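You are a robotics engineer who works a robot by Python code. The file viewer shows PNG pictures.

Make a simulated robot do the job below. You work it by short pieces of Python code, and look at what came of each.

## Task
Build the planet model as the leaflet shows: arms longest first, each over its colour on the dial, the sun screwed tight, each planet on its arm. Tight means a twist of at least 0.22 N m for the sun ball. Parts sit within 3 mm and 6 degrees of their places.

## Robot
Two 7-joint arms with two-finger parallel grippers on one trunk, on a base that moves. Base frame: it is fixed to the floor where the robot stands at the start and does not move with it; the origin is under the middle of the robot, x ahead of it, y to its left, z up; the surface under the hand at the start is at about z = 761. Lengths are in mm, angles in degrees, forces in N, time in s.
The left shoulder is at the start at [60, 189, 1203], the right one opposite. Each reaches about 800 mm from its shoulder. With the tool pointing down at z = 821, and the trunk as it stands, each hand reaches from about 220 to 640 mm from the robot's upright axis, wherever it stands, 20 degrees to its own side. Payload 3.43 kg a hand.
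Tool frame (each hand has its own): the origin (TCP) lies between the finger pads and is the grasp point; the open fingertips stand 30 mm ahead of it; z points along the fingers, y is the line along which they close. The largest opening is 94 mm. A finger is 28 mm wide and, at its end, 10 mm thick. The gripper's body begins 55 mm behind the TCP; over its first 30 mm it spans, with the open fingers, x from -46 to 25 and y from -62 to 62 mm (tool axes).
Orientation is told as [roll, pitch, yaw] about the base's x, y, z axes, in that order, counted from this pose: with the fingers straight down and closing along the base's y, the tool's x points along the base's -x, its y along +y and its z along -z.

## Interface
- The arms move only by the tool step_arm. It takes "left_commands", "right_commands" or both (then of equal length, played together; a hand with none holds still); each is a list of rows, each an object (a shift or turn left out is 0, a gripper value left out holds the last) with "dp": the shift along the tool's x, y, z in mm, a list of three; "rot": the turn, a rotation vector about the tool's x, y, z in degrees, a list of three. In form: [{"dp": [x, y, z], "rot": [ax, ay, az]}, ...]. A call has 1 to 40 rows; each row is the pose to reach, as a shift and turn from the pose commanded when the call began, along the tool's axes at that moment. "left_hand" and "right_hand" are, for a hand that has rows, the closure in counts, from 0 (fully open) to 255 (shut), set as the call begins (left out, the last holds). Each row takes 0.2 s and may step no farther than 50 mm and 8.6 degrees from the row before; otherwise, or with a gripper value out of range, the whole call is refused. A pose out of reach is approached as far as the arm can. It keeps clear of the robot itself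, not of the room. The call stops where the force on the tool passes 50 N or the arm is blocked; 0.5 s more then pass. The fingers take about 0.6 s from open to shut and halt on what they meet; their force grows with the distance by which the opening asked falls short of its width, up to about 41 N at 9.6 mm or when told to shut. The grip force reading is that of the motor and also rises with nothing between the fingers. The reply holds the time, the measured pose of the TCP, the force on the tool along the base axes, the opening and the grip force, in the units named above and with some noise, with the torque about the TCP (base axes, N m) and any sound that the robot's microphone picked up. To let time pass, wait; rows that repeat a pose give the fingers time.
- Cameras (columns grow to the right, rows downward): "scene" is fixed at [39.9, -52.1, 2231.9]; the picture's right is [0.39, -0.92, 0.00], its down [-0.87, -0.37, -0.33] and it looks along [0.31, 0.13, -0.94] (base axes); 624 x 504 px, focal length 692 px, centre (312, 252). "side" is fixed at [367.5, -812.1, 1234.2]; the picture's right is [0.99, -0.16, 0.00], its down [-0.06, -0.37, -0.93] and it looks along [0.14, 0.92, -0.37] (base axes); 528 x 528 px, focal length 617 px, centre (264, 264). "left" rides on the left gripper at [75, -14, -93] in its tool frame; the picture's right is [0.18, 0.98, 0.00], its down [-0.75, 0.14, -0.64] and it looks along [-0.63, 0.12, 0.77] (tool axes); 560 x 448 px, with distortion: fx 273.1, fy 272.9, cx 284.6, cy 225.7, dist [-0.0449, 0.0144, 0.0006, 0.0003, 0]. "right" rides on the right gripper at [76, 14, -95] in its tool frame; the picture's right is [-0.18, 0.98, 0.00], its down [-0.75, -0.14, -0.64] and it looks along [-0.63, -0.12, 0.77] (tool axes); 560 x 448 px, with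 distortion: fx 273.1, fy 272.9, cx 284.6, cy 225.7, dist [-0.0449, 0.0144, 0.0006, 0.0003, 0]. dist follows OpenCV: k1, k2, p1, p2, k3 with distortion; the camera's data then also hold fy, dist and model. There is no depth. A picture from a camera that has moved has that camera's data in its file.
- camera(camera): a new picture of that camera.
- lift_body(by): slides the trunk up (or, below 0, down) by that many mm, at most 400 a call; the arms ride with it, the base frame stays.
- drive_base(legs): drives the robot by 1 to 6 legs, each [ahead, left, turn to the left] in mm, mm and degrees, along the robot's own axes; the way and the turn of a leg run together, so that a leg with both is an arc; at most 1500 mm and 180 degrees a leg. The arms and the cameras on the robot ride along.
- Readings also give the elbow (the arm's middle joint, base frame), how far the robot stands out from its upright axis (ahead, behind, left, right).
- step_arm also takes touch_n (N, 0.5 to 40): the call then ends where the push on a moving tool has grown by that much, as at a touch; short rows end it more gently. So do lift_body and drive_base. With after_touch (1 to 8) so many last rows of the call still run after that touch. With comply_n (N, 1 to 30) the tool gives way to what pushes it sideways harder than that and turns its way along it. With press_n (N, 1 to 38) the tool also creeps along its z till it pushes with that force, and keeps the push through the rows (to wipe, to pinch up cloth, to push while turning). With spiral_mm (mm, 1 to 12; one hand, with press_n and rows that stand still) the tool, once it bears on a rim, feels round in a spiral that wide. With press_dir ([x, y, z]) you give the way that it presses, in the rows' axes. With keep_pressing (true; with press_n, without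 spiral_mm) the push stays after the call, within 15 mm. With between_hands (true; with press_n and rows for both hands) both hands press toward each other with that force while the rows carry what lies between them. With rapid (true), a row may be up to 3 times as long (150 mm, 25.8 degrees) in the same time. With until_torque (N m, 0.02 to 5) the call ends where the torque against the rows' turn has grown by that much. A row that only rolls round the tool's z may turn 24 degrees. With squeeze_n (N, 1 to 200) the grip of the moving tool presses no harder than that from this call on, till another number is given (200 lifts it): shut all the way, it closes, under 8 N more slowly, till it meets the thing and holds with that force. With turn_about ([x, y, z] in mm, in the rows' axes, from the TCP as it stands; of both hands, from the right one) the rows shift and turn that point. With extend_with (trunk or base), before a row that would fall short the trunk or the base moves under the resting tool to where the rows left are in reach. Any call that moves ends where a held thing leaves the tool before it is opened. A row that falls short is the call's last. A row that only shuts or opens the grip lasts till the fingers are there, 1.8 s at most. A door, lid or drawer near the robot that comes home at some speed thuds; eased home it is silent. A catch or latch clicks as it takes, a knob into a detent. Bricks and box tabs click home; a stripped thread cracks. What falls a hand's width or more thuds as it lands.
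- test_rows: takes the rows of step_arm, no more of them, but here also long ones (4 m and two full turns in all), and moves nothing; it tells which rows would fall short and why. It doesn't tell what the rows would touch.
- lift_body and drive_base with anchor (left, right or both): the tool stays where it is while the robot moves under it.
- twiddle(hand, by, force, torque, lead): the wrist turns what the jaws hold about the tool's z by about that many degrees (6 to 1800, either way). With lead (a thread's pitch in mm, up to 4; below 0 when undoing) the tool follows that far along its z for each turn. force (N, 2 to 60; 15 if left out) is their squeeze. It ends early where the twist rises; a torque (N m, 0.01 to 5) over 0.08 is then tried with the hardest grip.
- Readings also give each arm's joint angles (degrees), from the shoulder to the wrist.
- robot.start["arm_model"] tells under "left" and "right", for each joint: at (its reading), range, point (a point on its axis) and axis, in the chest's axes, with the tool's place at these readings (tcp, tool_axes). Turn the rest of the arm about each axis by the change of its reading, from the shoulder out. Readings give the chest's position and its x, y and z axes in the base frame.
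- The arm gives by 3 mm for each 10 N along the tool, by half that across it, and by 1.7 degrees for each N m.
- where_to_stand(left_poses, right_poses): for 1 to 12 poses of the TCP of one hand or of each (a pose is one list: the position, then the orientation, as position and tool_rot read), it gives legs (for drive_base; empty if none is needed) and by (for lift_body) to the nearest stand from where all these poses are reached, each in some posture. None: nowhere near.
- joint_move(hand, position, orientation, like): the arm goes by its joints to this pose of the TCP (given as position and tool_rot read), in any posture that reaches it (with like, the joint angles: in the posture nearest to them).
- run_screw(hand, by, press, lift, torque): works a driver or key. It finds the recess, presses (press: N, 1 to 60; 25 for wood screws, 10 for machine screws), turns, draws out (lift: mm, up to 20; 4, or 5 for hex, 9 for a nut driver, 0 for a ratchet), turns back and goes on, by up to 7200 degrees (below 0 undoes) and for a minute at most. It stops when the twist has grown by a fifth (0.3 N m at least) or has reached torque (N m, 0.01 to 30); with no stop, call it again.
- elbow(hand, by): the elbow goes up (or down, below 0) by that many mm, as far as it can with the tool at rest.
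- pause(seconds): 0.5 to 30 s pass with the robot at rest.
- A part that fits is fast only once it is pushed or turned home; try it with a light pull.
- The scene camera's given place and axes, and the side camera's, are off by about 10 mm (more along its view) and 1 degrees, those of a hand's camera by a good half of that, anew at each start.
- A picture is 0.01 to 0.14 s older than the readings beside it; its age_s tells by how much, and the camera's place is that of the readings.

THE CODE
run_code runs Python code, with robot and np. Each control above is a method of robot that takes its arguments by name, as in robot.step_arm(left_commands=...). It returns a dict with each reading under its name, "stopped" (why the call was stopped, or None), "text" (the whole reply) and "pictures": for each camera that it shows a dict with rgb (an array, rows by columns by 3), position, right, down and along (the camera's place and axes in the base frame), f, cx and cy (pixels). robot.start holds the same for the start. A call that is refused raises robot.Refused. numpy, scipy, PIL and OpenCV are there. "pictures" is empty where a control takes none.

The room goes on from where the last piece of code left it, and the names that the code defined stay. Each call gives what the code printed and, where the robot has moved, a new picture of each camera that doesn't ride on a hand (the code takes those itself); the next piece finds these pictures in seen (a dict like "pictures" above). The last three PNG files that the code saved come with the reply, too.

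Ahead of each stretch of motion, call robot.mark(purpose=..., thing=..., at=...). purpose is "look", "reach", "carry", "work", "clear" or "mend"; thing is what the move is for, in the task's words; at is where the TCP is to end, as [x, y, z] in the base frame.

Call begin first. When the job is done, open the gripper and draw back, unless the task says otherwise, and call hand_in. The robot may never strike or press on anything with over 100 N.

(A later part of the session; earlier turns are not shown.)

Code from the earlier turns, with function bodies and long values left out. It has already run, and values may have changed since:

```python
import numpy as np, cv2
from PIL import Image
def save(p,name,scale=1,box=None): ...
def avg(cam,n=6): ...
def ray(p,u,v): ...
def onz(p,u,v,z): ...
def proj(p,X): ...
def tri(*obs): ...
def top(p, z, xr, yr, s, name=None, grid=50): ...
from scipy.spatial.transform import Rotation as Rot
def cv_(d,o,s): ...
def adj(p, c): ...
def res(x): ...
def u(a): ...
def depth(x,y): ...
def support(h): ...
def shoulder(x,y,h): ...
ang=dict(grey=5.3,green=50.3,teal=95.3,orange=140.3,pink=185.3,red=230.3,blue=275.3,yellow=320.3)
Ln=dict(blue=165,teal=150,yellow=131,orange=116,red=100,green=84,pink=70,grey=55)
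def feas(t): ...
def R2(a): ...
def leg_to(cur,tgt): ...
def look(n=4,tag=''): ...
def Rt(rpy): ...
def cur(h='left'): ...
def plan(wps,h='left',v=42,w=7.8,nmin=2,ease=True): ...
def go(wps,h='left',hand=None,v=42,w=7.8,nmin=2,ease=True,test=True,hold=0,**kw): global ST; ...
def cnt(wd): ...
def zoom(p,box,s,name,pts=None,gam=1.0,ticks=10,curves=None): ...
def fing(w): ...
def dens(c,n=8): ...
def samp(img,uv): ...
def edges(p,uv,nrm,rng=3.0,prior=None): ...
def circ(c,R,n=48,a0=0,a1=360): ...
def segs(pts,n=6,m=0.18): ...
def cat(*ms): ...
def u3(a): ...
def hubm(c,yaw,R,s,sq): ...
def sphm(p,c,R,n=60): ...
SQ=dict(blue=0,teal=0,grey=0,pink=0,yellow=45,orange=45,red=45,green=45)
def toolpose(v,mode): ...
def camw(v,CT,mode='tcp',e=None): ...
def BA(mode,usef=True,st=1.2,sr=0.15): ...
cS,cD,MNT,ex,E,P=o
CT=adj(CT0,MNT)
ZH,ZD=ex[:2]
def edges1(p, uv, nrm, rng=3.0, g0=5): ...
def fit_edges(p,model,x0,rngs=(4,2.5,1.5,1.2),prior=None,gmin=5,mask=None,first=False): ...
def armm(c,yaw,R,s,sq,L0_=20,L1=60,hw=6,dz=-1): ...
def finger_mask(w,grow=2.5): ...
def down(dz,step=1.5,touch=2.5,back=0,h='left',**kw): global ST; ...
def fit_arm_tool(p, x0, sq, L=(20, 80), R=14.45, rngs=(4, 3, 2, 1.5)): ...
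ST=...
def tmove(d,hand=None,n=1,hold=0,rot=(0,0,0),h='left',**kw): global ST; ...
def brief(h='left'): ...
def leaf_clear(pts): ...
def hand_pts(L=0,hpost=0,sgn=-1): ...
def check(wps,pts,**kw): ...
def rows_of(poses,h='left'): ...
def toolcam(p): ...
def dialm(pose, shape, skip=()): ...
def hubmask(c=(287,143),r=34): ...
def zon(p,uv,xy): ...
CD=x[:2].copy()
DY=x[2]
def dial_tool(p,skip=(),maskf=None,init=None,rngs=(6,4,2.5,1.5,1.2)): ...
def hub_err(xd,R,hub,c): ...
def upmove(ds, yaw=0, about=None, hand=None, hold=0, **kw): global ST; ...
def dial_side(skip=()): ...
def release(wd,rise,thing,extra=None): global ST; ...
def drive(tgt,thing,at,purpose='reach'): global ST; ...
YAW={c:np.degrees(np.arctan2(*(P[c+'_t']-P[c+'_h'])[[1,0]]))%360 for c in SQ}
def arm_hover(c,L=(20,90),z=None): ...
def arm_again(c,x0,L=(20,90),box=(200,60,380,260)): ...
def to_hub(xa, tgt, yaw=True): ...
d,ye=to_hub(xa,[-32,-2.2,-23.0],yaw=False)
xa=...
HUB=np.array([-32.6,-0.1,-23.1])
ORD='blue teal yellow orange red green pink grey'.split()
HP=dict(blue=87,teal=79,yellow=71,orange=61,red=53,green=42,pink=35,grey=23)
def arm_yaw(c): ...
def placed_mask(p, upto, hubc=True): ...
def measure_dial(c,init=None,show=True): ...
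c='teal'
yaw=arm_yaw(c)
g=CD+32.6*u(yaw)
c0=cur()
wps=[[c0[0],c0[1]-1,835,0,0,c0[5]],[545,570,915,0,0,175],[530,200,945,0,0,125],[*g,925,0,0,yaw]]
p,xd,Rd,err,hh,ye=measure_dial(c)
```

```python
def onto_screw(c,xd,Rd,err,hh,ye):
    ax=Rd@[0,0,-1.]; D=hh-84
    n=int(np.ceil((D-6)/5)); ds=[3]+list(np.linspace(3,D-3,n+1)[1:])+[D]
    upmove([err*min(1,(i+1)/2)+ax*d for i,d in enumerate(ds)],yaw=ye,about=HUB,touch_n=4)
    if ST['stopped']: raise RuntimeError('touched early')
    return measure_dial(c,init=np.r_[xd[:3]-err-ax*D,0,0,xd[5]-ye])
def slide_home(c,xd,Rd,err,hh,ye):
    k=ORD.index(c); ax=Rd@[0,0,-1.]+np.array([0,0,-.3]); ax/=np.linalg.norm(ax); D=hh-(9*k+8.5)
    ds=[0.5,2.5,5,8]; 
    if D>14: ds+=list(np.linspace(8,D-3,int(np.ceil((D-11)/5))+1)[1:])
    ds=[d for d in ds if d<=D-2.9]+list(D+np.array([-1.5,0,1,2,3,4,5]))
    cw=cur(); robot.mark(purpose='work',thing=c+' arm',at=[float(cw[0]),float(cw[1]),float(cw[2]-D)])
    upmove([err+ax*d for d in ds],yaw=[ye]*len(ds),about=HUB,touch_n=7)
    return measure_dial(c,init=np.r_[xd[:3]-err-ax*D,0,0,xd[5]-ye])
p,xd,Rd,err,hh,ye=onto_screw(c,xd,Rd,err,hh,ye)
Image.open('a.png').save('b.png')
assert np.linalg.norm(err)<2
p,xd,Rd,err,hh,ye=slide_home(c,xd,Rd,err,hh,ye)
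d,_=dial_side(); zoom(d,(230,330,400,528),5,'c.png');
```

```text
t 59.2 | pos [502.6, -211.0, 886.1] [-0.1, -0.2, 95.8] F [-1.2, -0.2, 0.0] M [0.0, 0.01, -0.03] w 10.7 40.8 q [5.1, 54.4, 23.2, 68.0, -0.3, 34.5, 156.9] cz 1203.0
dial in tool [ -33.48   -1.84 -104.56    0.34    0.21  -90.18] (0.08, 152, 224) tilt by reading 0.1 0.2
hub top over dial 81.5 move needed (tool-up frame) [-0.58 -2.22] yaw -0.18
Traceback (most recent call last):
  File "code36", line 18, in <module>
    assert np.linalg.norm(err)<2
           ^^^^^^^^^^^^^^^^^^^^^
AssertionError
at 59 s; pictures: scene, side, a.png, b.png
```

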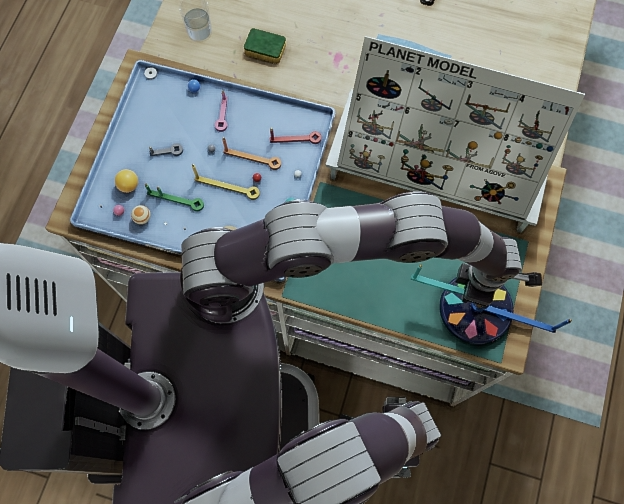

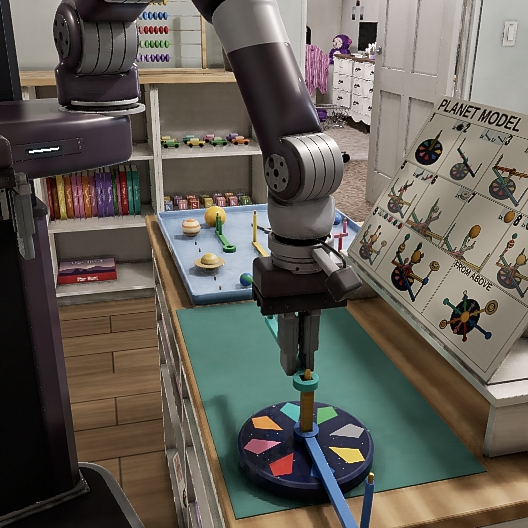

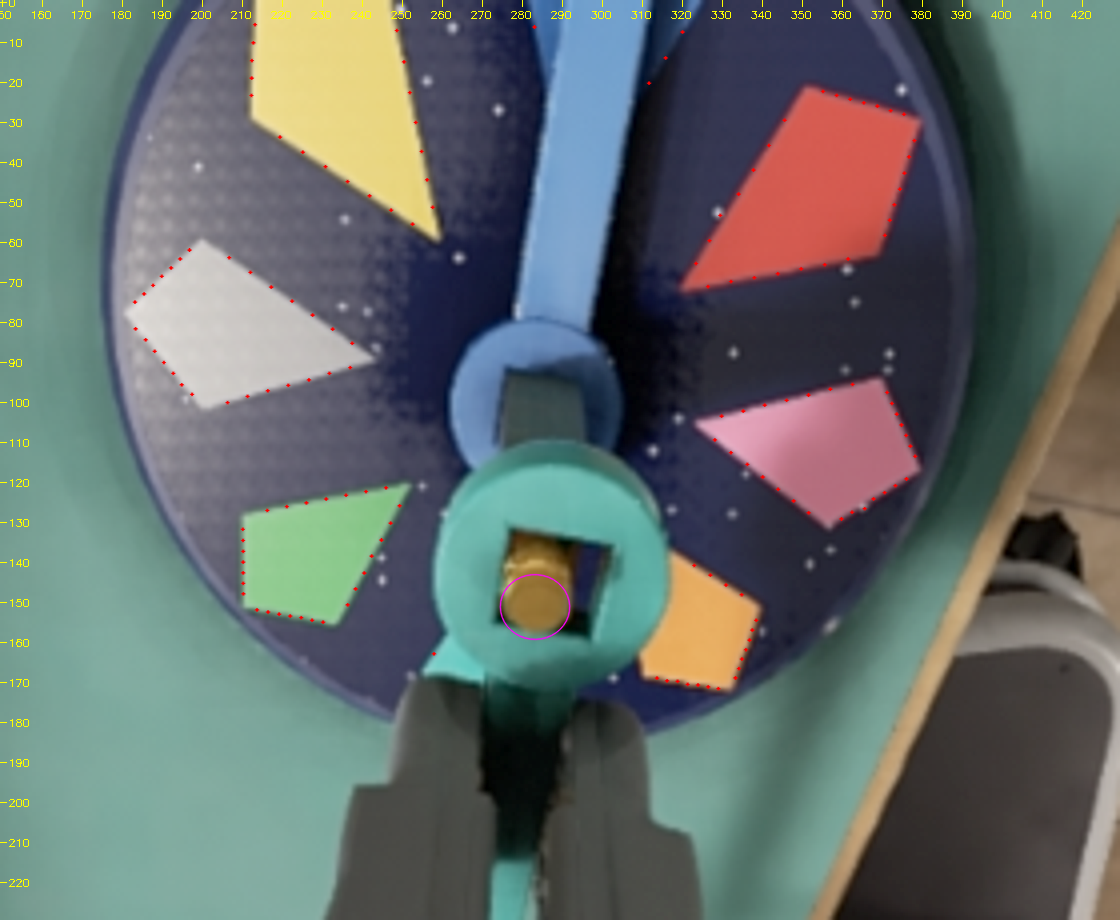

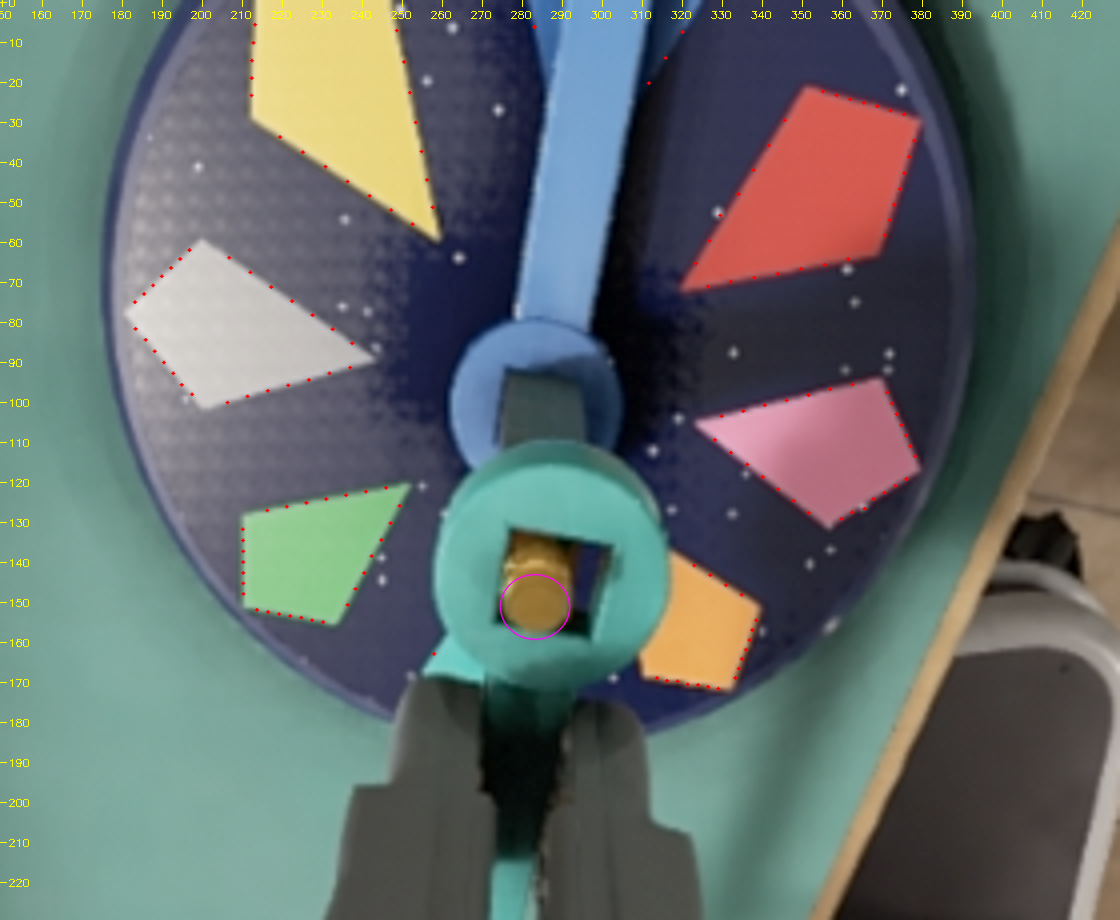

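```python
p,xd,Rd,err,hh,ye=slide_home(c,xd,Rd,err,hh,ye)
d,_=dial_side(); zoom(d,(230,330,400,528),5,'c.png');
```

```text
t 64.0 | pos [504.9, -212.8, 821.5] [-0.1, -0.1, 95.8] F [-0.7, 0.4, 0.6] M [-0.08, -0.01, -0.02] w 10.7 40.7 q [5.4, 65.0, 22.8, 60.7, -0.2, 31.4, 156.6] cz 1202.9
  >> ["stopped in row 22 (left hand): the force on the tool changed by as much as was asked; the commanded pose now lies on the row's line, as far along as the tool got"]
dial in tool [-32.5    0.34 -40.8    0.29   0.07 -90.18] (0.09, 147, 224) tilt by reading 0.1 0.1
hub top over dial 17.7 move needed (tool-up frame) [0.12 0.35] yaw -0.18
dial by side cam [ 509.51 -246.62    5.55] (0.13, 194, 224)
at 64 s; pictures: scene, side, a.png, c.png
```

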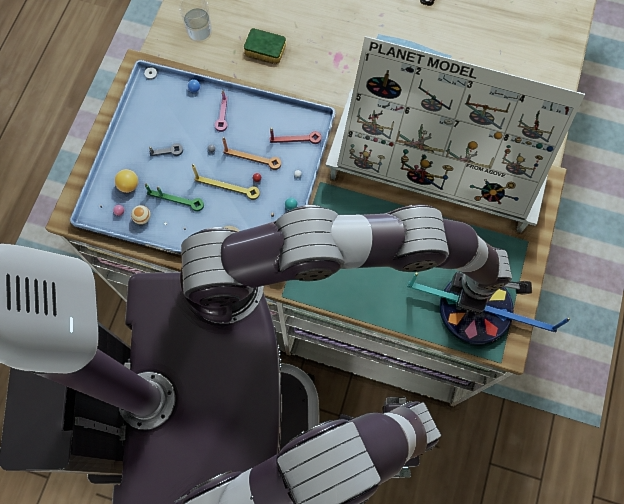

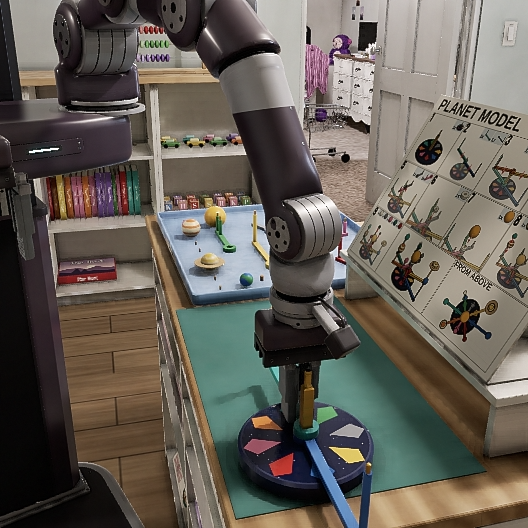

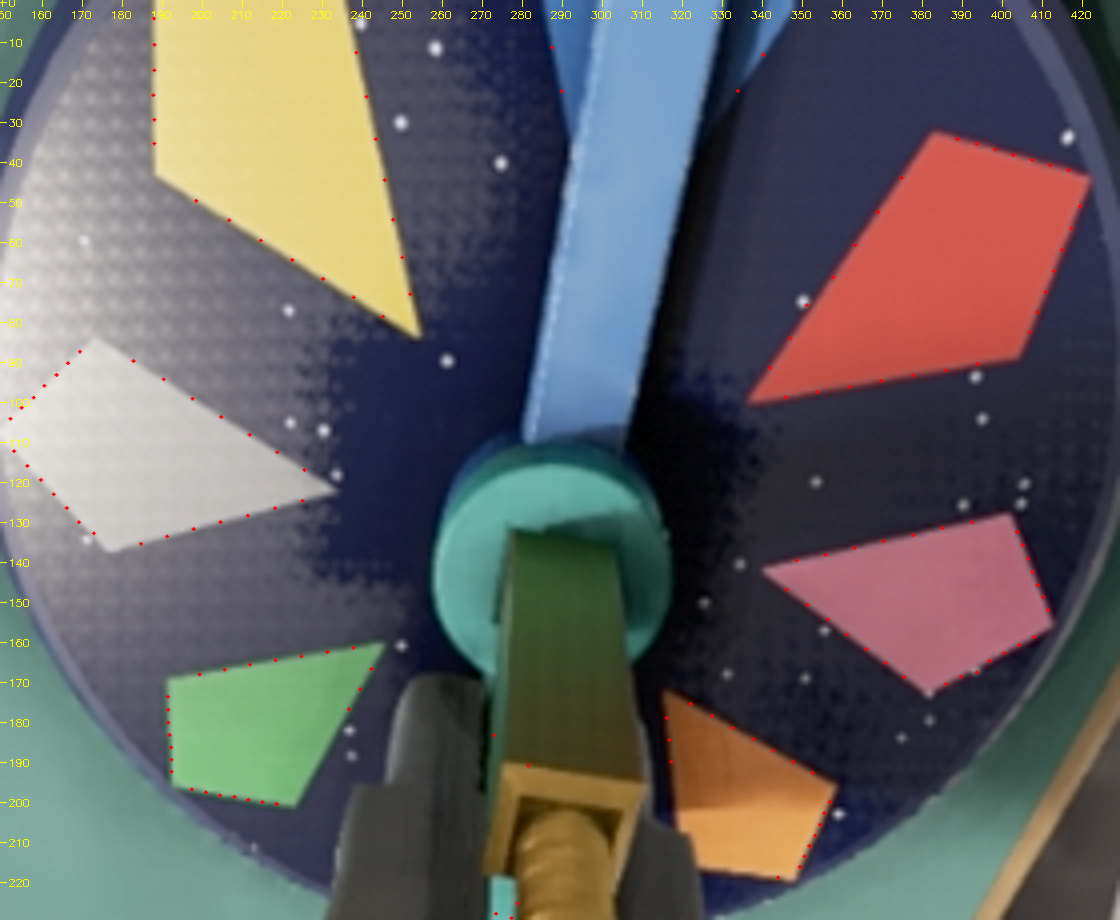

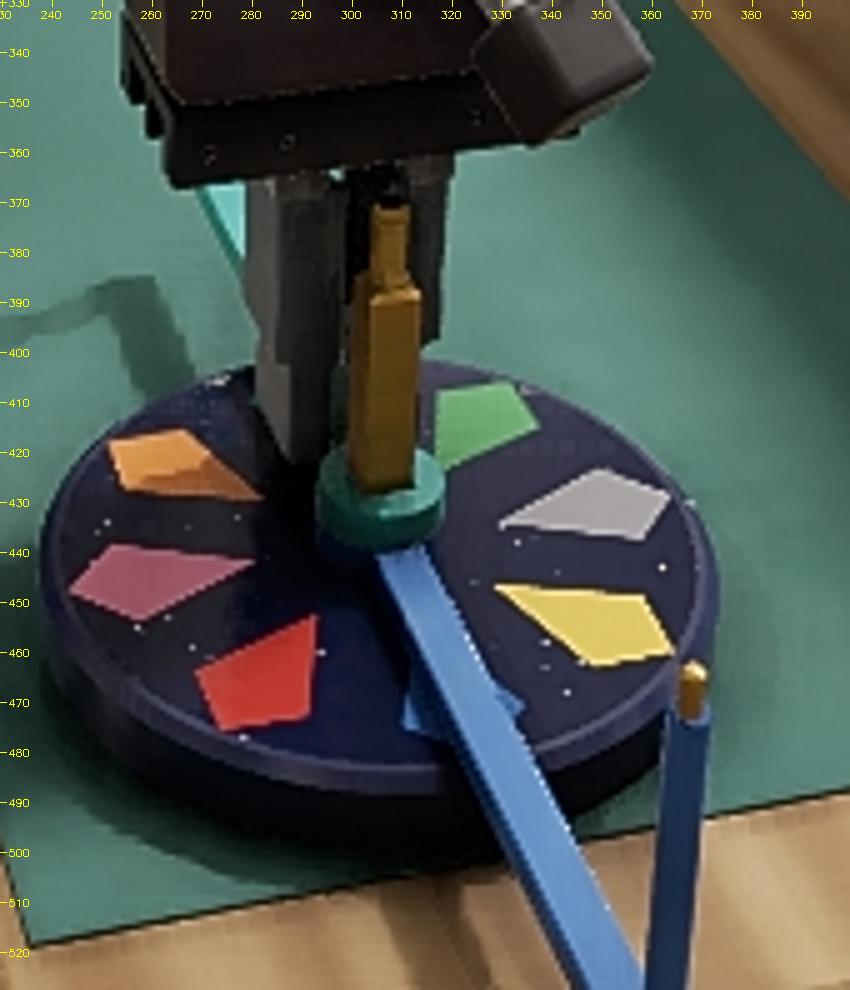

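```python
def leave(wd,thing,wps,nxt,at,w=7.8,pts=None):
    # let go and rise (first way point), then on to the next thing
    global ST
    assert check(wps,hand_pts() if pts is None else pts,w=w)>20
    c0=cur(); poses=np.array([c0]+list(plan(wps,w=w)))
    t=robot.test_rows(left_commands=rows_of(poses)[:40])['text']
    if 'short' in t: print(t); raise RuntimeError('short')
    robot.mark(purpose='clear',thing=thing,at=[float(a) for a in wps[0][:3]])
    ST=robot.step_arm(left_commands=rows_of([c0,c0]+list(plan(wps[:1],v=36))),left_hand=cnt(wd)); brief()
    robot.mark(purpose='reach',thing=nxt,at=[float(a) for a in at])
    go(wps[1:],w=w)
def pick_arm(c,xa,yoff=0):
    d,ye=to_hub(xa,[-32.5,yoff,-24.0])
    D=-d[2]; fr=np.r_[np.linspace(4,D-8,max(2,int(np.ceil((D-12)/5))+1)),D-4.5,D-2,D]/D
    upmove([d*[min(1,3*s),min(1,3*s),s] for s in fr],yaw=[ye*min(1,3*s) for s in fr],touch_n=3)
    p,xa=arm_again(c,[-32.5,yoff,-24,0],L=(20,min(90,Ln[c]-8)))
    if xa[2]<-26.5 or abs(xa[1])>4 or xa[0]>-29.5: raise RuntimeError('not in place')
    upmove([[0,0,min(0,xa[2]+23.6)]],hand=255,hold=3)
    p,xa=arm_again(c,[xa[0],0,max(xa[2],-23.6),0],L=(0,0)); return p,xa
c='yellow'; g=P[c+'_h'][:2]+32.5*u(YAW[c]); c0=cur()
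leave(30,'teal arm',[[c0[0],c0[1],925,0,0,c0[5]],[530,-50,935,0,0,96],[555,250,900,0,0,YAW[c]],[*g,835,0,0,YAW[c]]],'yellow arm',[*g,796])
p,xa=arm_hover(c); save(p,'l.png',2)
```

```text
rows 19 leaflet clearance 66 at [561.8  341.71 835.     0.     0.    97.5 ] radius 284.0 478.0
t 66.3 | pos [504.2, -212.8, 924.7] [0.0, -0.1, 95.8] F [-0.5, 0.5, 0.3] M [-0.01, -0.01, -0.01] w 29.8 0.0 q [5.3, 49.1, 22.7, 70.6, -0.2, 37.6, 156.6] cz 1203.0
t 70.0 | pos [567.1, 340.9, 834.7] [-0.1, 0.2, 97.1] F [-0.6, -0.5, 0.1] M [-0.01, 0.02, 0.0] w 29.8 0.1 q [91.5, 39.5, 44.3, 90.7, 2.0, 5.4, 69.7] cz 1201.8
expected [-30.83   5.04 -61.37] 0.39885606873355073 measured [-31.77   4.1  -61.2   -0.07   6.03] (0.14, 80, 92)
at 70 s; pictures: scene, side, a.png, l.png
```

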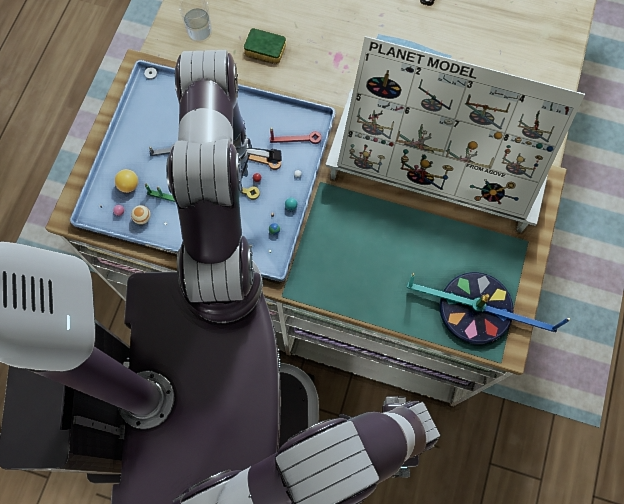

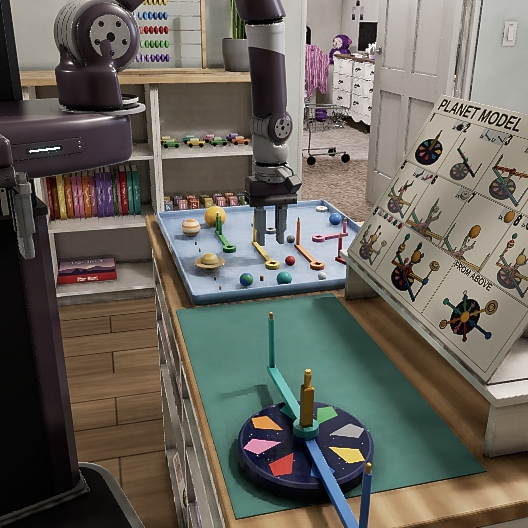

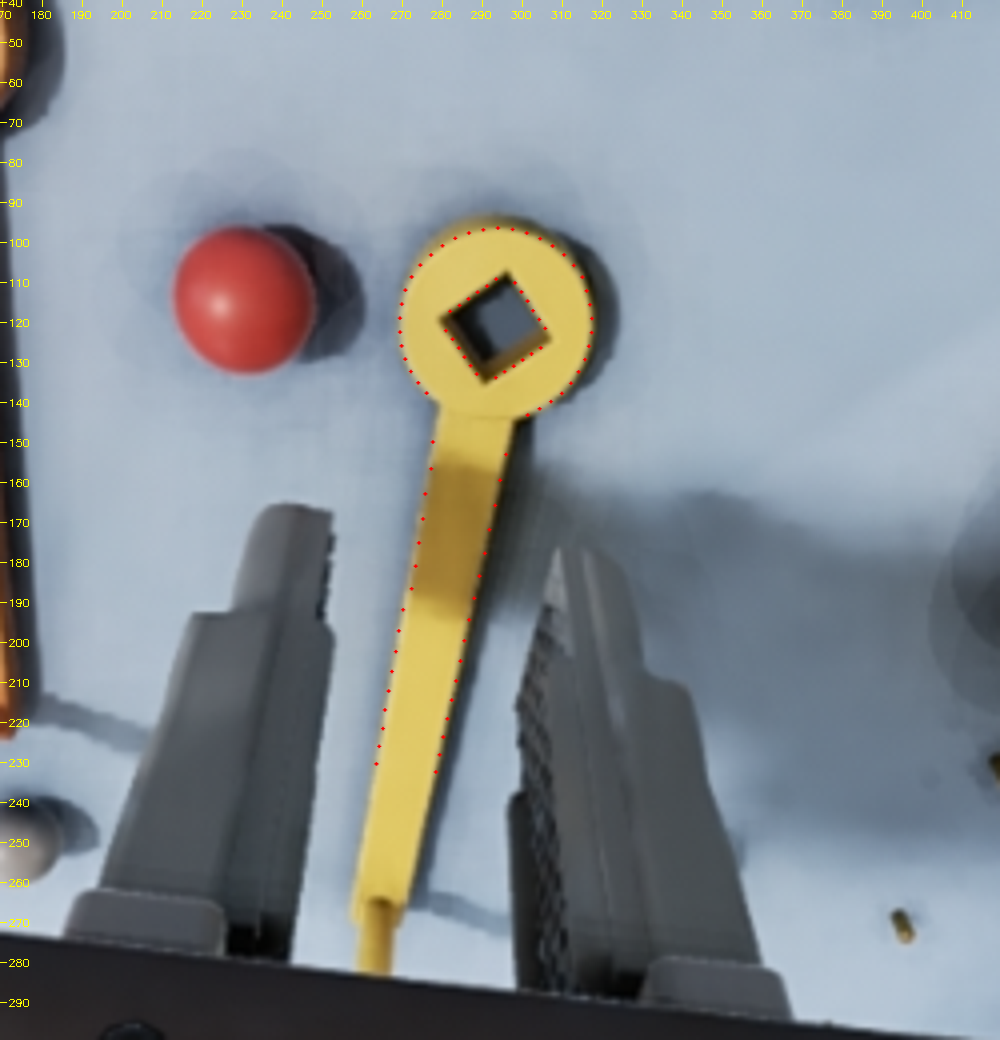

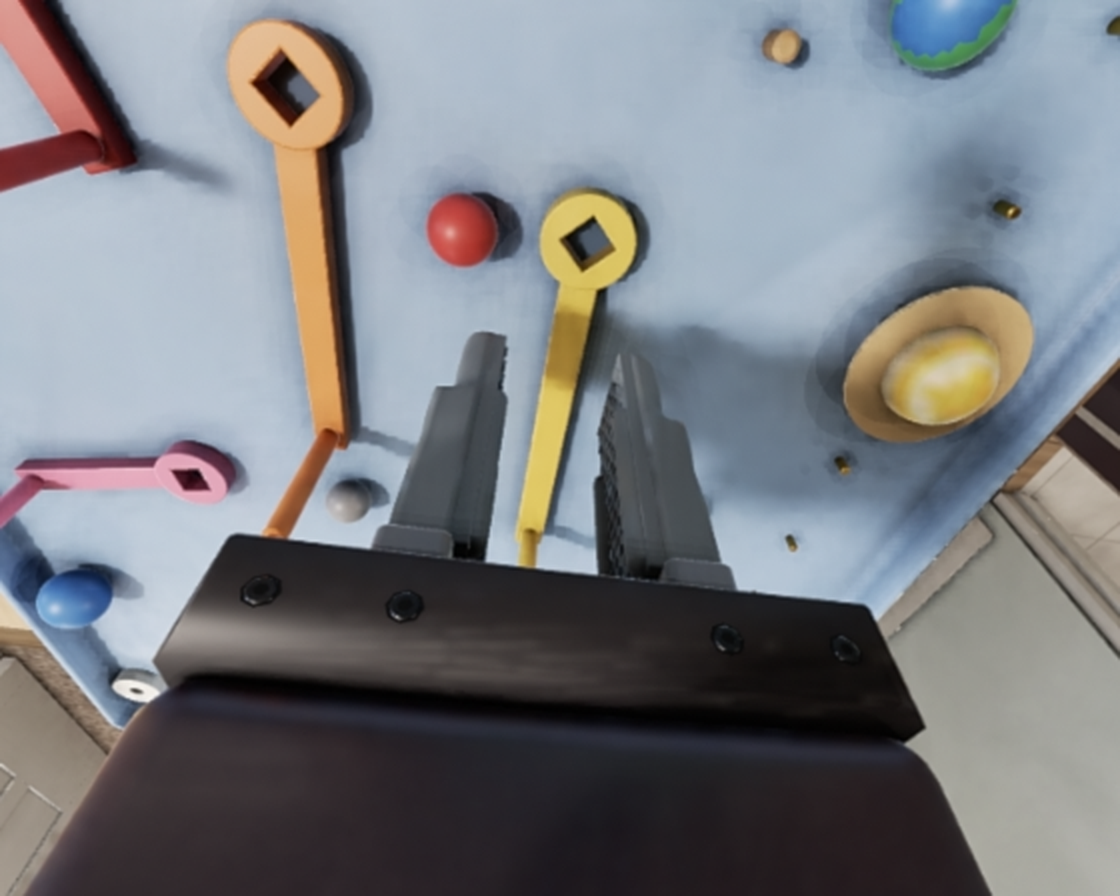

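```python
p,xa=pick_arm(c,xa)
```

```text
t 72.9 | pos [561.5, 340.9, 797.8] [-0.1, 0.1, 97.1] F [0.5, 0.4, 0.6] M [0.01, 0.0, 0.02] w 29.8 0.0 q [91.9, 46.4, 45.5, 85.6, 3.0, 2.3, 68.4] cz 1201.8
expected [-32.5   0.  -24.    0. ] measured [-32.54  -0.37 -23.05  -0.13   6.06] (0.15, 79, 92)
t 74.1 | pos [561.2, 340.9, 797.9] [0.0, 0.1, 97.1] F [0.2, -0.2, 0.4] M [0.01, -0.02, 0.01] w 11.0 41.1 q [91.9, 46.4, 45.4, 85.8, 2.6, 2.3, 68.8] cz 1201.8
expected [-32.54   0.   -23.05   0.  ] measured [-33.06  -0.04 -22.85  -2.53   6.  ] (0.14, 47, 60)
at 74 s; pictures: scene, side, a.png
```

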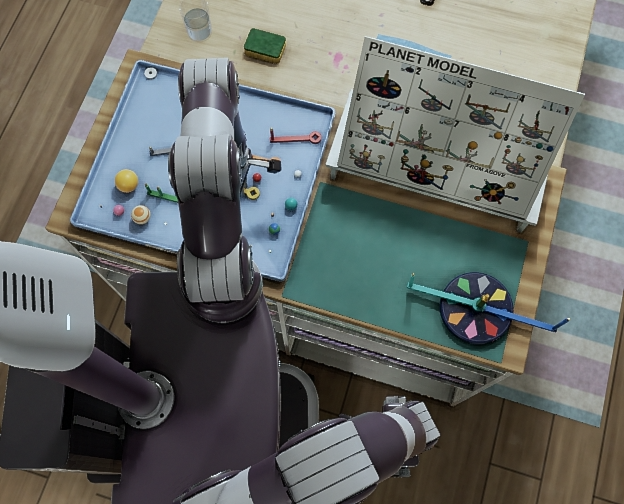

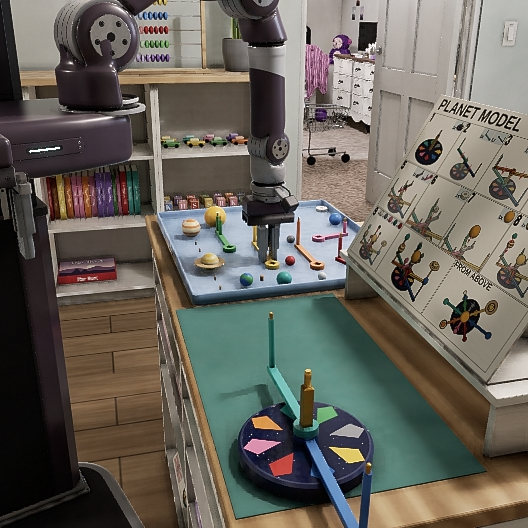

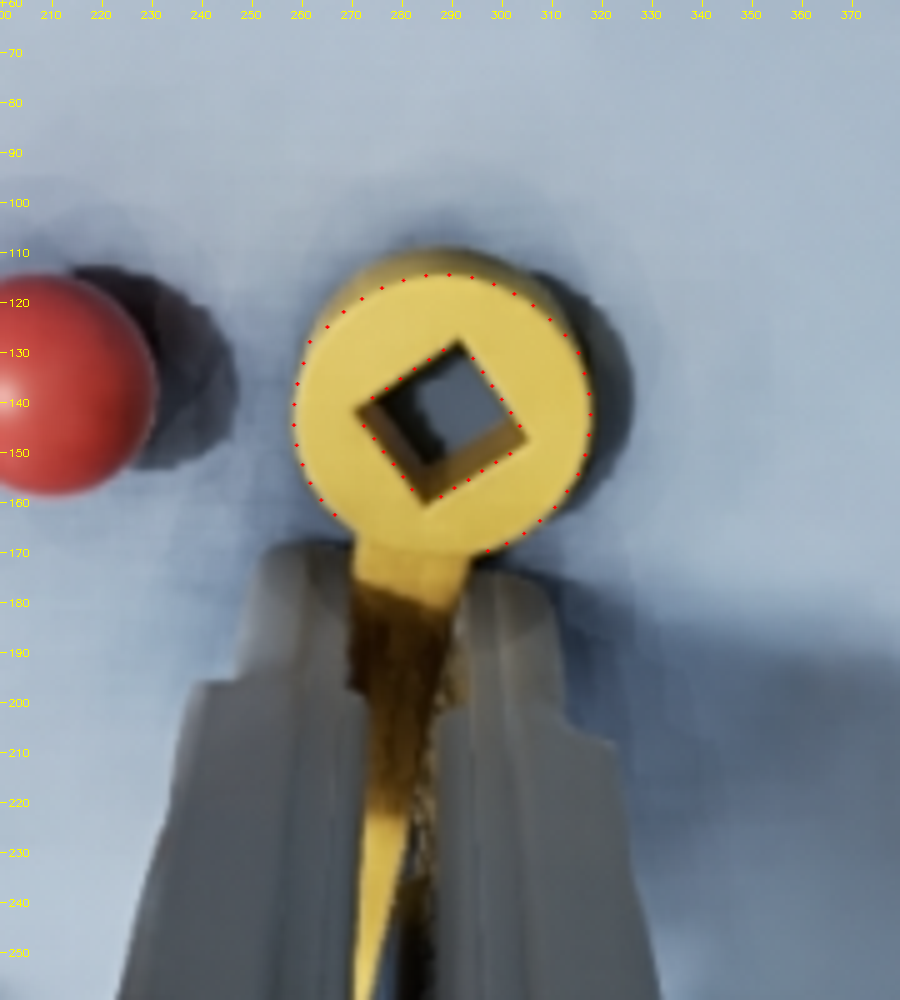

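```python
def held_hub(p,c,x0):
    qq=toolcam(p)
    x,e,inf=fit_edges(qq,lambda x:armm(x[:3],0,14.45,6.42,SQ[c],0,0),x0[:3],rngs=(2,1.2,1.0),first=True,mask=finger_mask(p['w']),prior=lambda x:[(x[2]-x0[2])/0.3])
    print('held hub',x,inf); return x
def carry_arm(c,mid,yawadd=0,w=7.8,lift=838):
    yaw=arm_yaw(c)+yawadd; g=CD-HUB[0]*u(yaw); c0=cur()
    wps=[[c0[0],c0[1],lift,0,0,c0[5]]]+mid+[[*g,924,0,0,yaw]]
    assert check(wps,hand_pts(113 if c=='green' else Ln[c],HP[c]),w=w)>22
    robot.mark(purpose='carry',thing=c+' arm',at=[float(g[0]),float(g[1]),815.+9*ORD.index(c)])
    go(wps,w=w); return measure_dial(c)
def put_arm(c,m):
    p,xd,Rd,err,hh,ye=m
    assert np.linalg.norm(err)<9 and abs(ye)<2
    p,xd,Rd,err,hh,ye=onto_screw(c,xd,Rd,err,hh,ye); Image.open('a.png').save('b.png')
    assert np.linalg.norm(err)<2.8
    m=slide_home(c,xd,Rd,err,hh,ye)
    d,_=dial_side(); zoom(d,(200,300,440,528),4,'c.png'); return m
HUB=held_hub(p,c,[-32.7,0,-23.0])
m=carry_arm(c,[[545,270,905,0,0,75],[530,20,945,0,0,5]],-360)
m=put_arm(c,m)
```

```text
held hub [-33.02  -0.04 -22.96] (0.21, 51, 60)
rows 22 leaflet clearance 51 at [532.23 117.5  939.7    0.     0.    28.76] radius 270.0 541.0
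t 79.3 | pos [536.4, -268.2, 922.9] [0.0, -0.2, -39.6] F [-0.2, 1.1, -0.7] M [-0.03, 0.03, -0.01] w 11.0 40.8 q [5.4, 63.8, 13.3, 52.3, -0.1, 50.5, 21.3] cz 1202.1
dial in tool [ -35.38   -0.11 -142.56   -0.04    0.22   44.99] (0.08, 121, 224) tilt by reading 0.0 0.2
hub top over dial 119.6 move needed (tool-up frame) [-1.9   0.02] yaw -0.01
t 81.4 | pos [535.1, -266.0, 887.5] [0.1, -0.1, -39.6] F [0.6, -0.3, -0.5] M [0.02, 0.04, 0.02] w 11.0 40.8 q [5.4, 68.7, 13.5, 49.5, -0.1, 48.2, 21.4] cz 1202.1
dial in tool [ -34.13   -0.42 -106.31   -0.09    0.13   44.95] (0.08, 123, 224) tilt by reading -0.1 0.1
hub top over dial 83.4 move needed (tool-up frame) [-0.92 -0.26] yaw -0.05
t 85.9 | pos [533.6, -264.8, 831.1] [0.1, 0.0, -39.6] F [2.9, -0.1, -0.1] M [0.04, 0.0, -0.08] w 11.0 40.9 q [5.2, 78.5, 12.0, 42.9, -0.2, 46.5, 21.5] cz 1202.0
  >> ["stopped in row 20 (left hand): the force on the tool changed by as much as was asked; the commanded pose now lies on the row's line, as far along as the tool got"]
dial in tool [-32.74   0.48 -50.59  -0.03   0.09  45.07] (0.08, 119, 224) tilt by reading -0.1 0.0
hub top over dial 27.6 move needed (tool-up frame) [0.32 0.53] yaw 0.07
dial by side cam [ 509.5  -246.6     5.55] (0.13, 166, 224)
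at 86 s; pictures: scene, side, b.png, a.png, c.png
```

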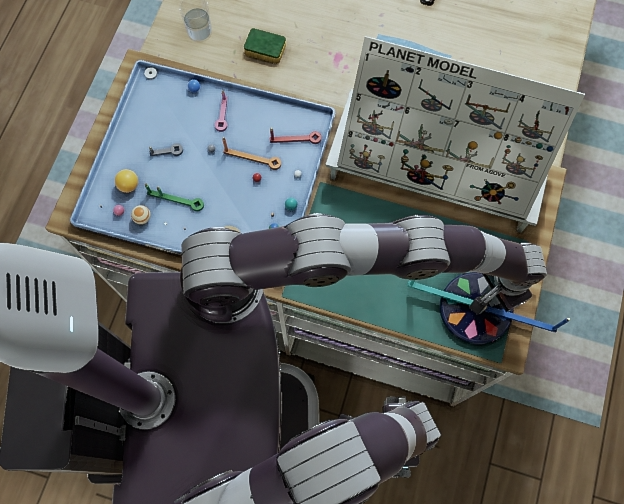

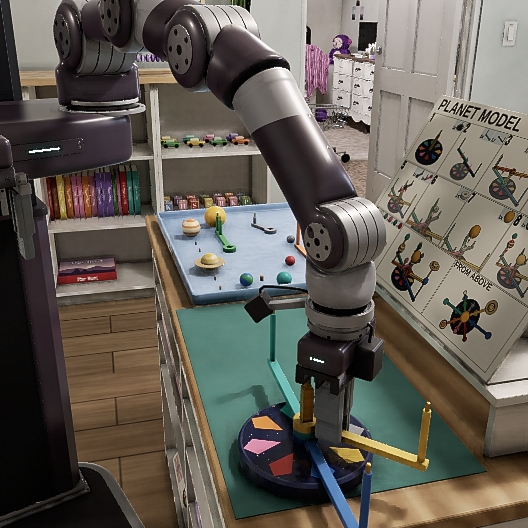

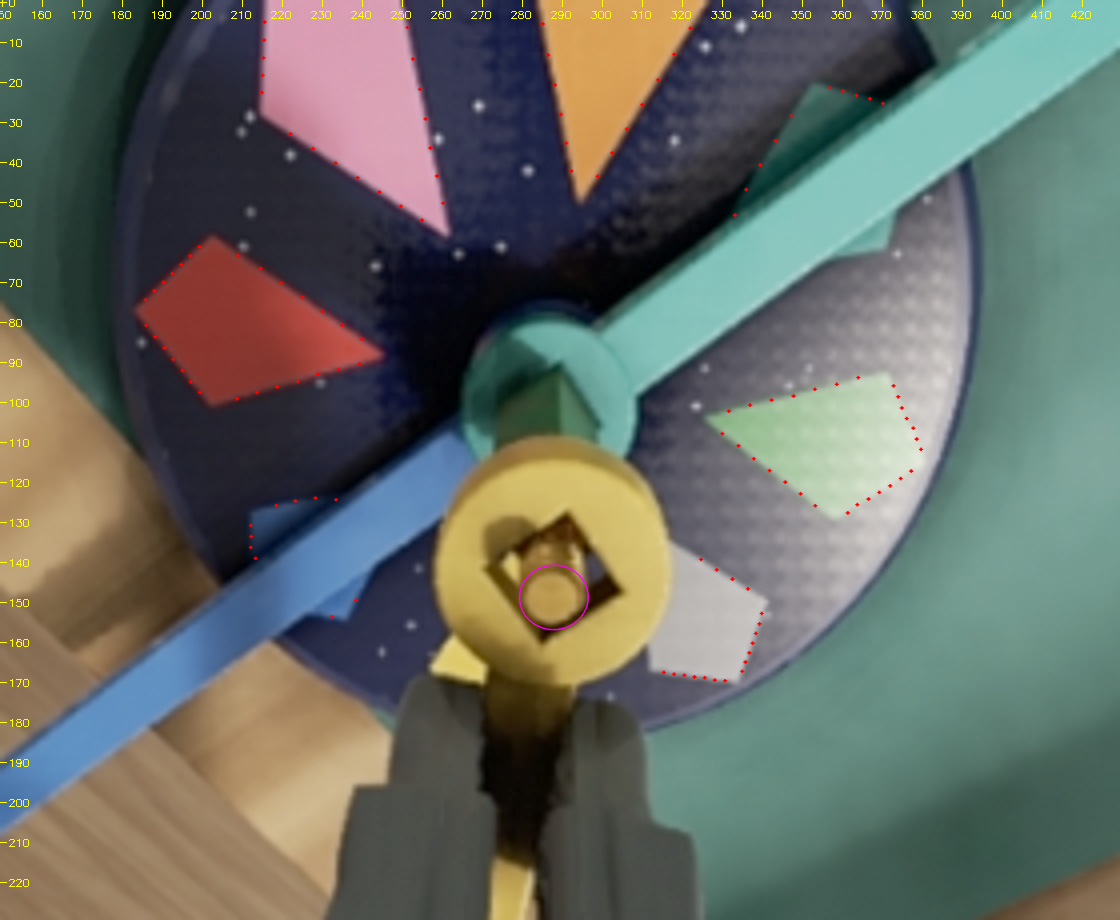

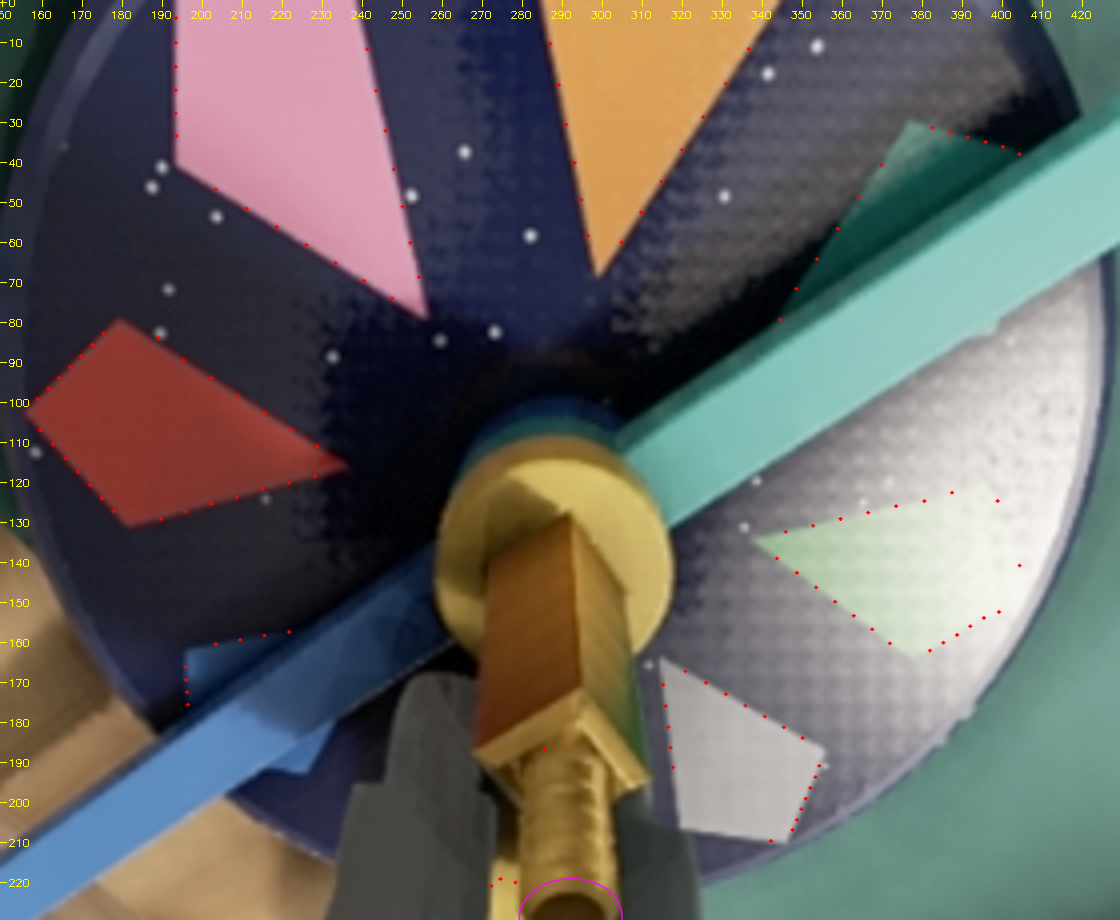

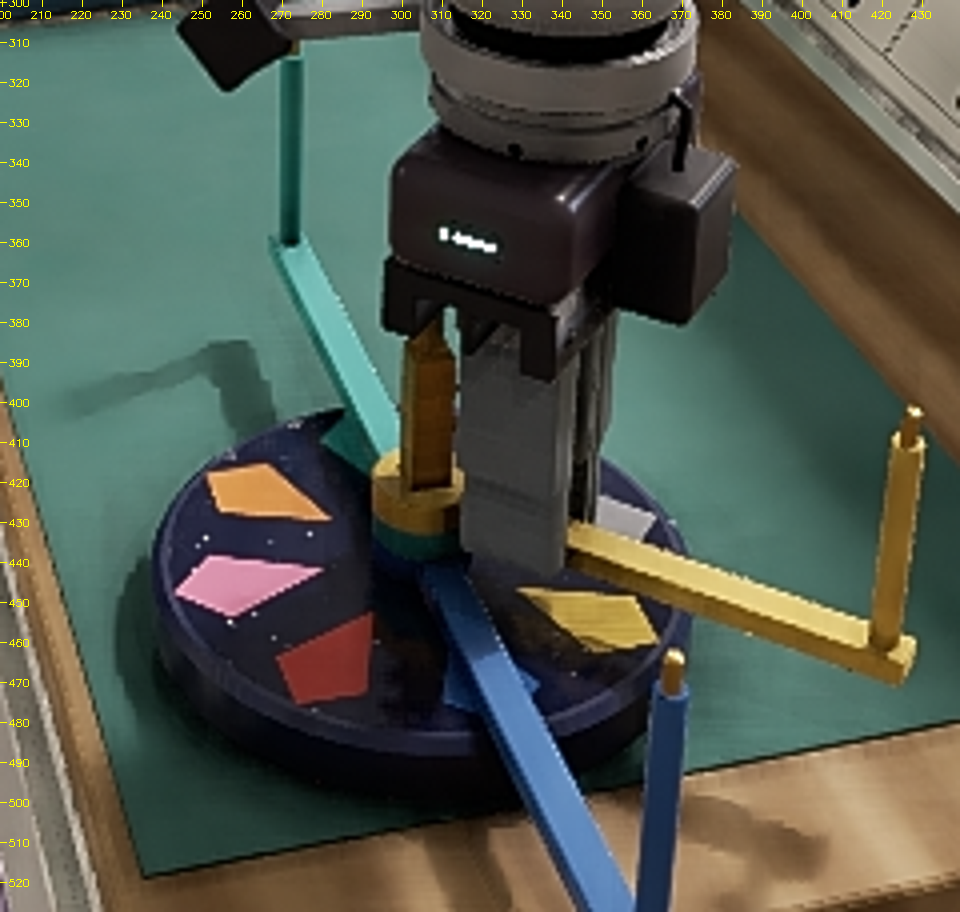

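```python
REV=0
def wrap(a): return (a+180)%360-180
def to_hub(xa,tgt,yaw=True):
    ye=wrap(xa[3]-180*REV) if yaw else 0
    return np.array(xa[:3])-Rot.from_euler('z',ye,degrees=True).apply(tgt),ye
def hub_err(xd,R,hub,c):
    v=R.T@(np.array(hub)-xd[:3]); ye=wrap(xd[5]+ang[c]-ang['grey']-180*REV)
    err=-(R@np.r_[v[:2],0]); print('hub top over dial %.1f'%v[2],'move needed (tool-up frame)',err[:2],'yaw %.2f'%ye); return err,v[2],ye
def pick_arm(c,xa,yoff=0,X=32.5):
    X=X if REV else -X
    d,ye=to_hub(xa,[X,yoff,-24.0])
    D=-d[2]; fr=np.r_[np.linspace(4,D-8,max(2,int(np.ceil((D-12)/5))+1)),D-4.5,D-2,D]/D
    upmove([d*[min(1,3*s),min(1,3*s),s] for s in fr],yaw=[ye*min(1,3*s) for s in fr],touch_n=3)
    p,xa=arm_again(c,[X,yoff,-24,180*REV],L=(20,min(80,Ln[c]-10)),box=(200,60,380,290)); Image.open('a.png').save('b.png')
    if xa[2]<-26.5 or abs(xa[1])>4 or abs(xa[0])<29.5: raise RuntimeError('not in place')
    upmove([[0,0,min(0,xa[2]+23.6)]],hand=255,hold=3)
    p=look(tag=c+'_held'); zoom(p,(200,60,380,290),5,'a.png'); return p,xa
REV=1; c='orange'; g=P[c+'_h'][:2]+32.5*u(YAW[c]); c0=cur(); y=YAW[c]-180
leave(30,'yellow arm',[[c0[0],c0[1],925,0,0,c0[5]],[550,-50,935,0,0,-55],[600,220,915,0,0,-75],[*g,835,0,0,y]],'orange arm',[*g,796])
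p,xa=arm_hover(c); save(p,'l.png',2)
```

```text
rows 20 leaflet clearance 32 at [594.97 202.22 917.81   0.     0.   -73.76] radius 319.0 537.0
t 88.0 | pos [533.4, -265.8, 926.3] [0.1, 0.0, -39.6] F [0.0, 0.3, 0.8] M [0.0, -0.01, 0.03] w 30.0 0.1 q [5.2, 62.6, 13.9, 53.2, -0.1, 50.1, 21.4] cz 1202.1
t 92.1 | pos [648.4, 326.7, 833.9] [-0.3, -0.1, -81.7] F [0.0, 1.0, 0.1] M [-0.01, -0.01, -0.02] w 30.0 0.2 q [84.6, 48.8, 35.7, 78.1, 0.3, 17.6, -100.4] cz 1203.3
expected [ 32.8    1.23 -60.52] 179.69346351352817 measured [ 34.42   1.36 -61.5  179.1    6.05] (0.14, 84, 92)
at 92 s; pictures: scene, side, a.png, l.png
```

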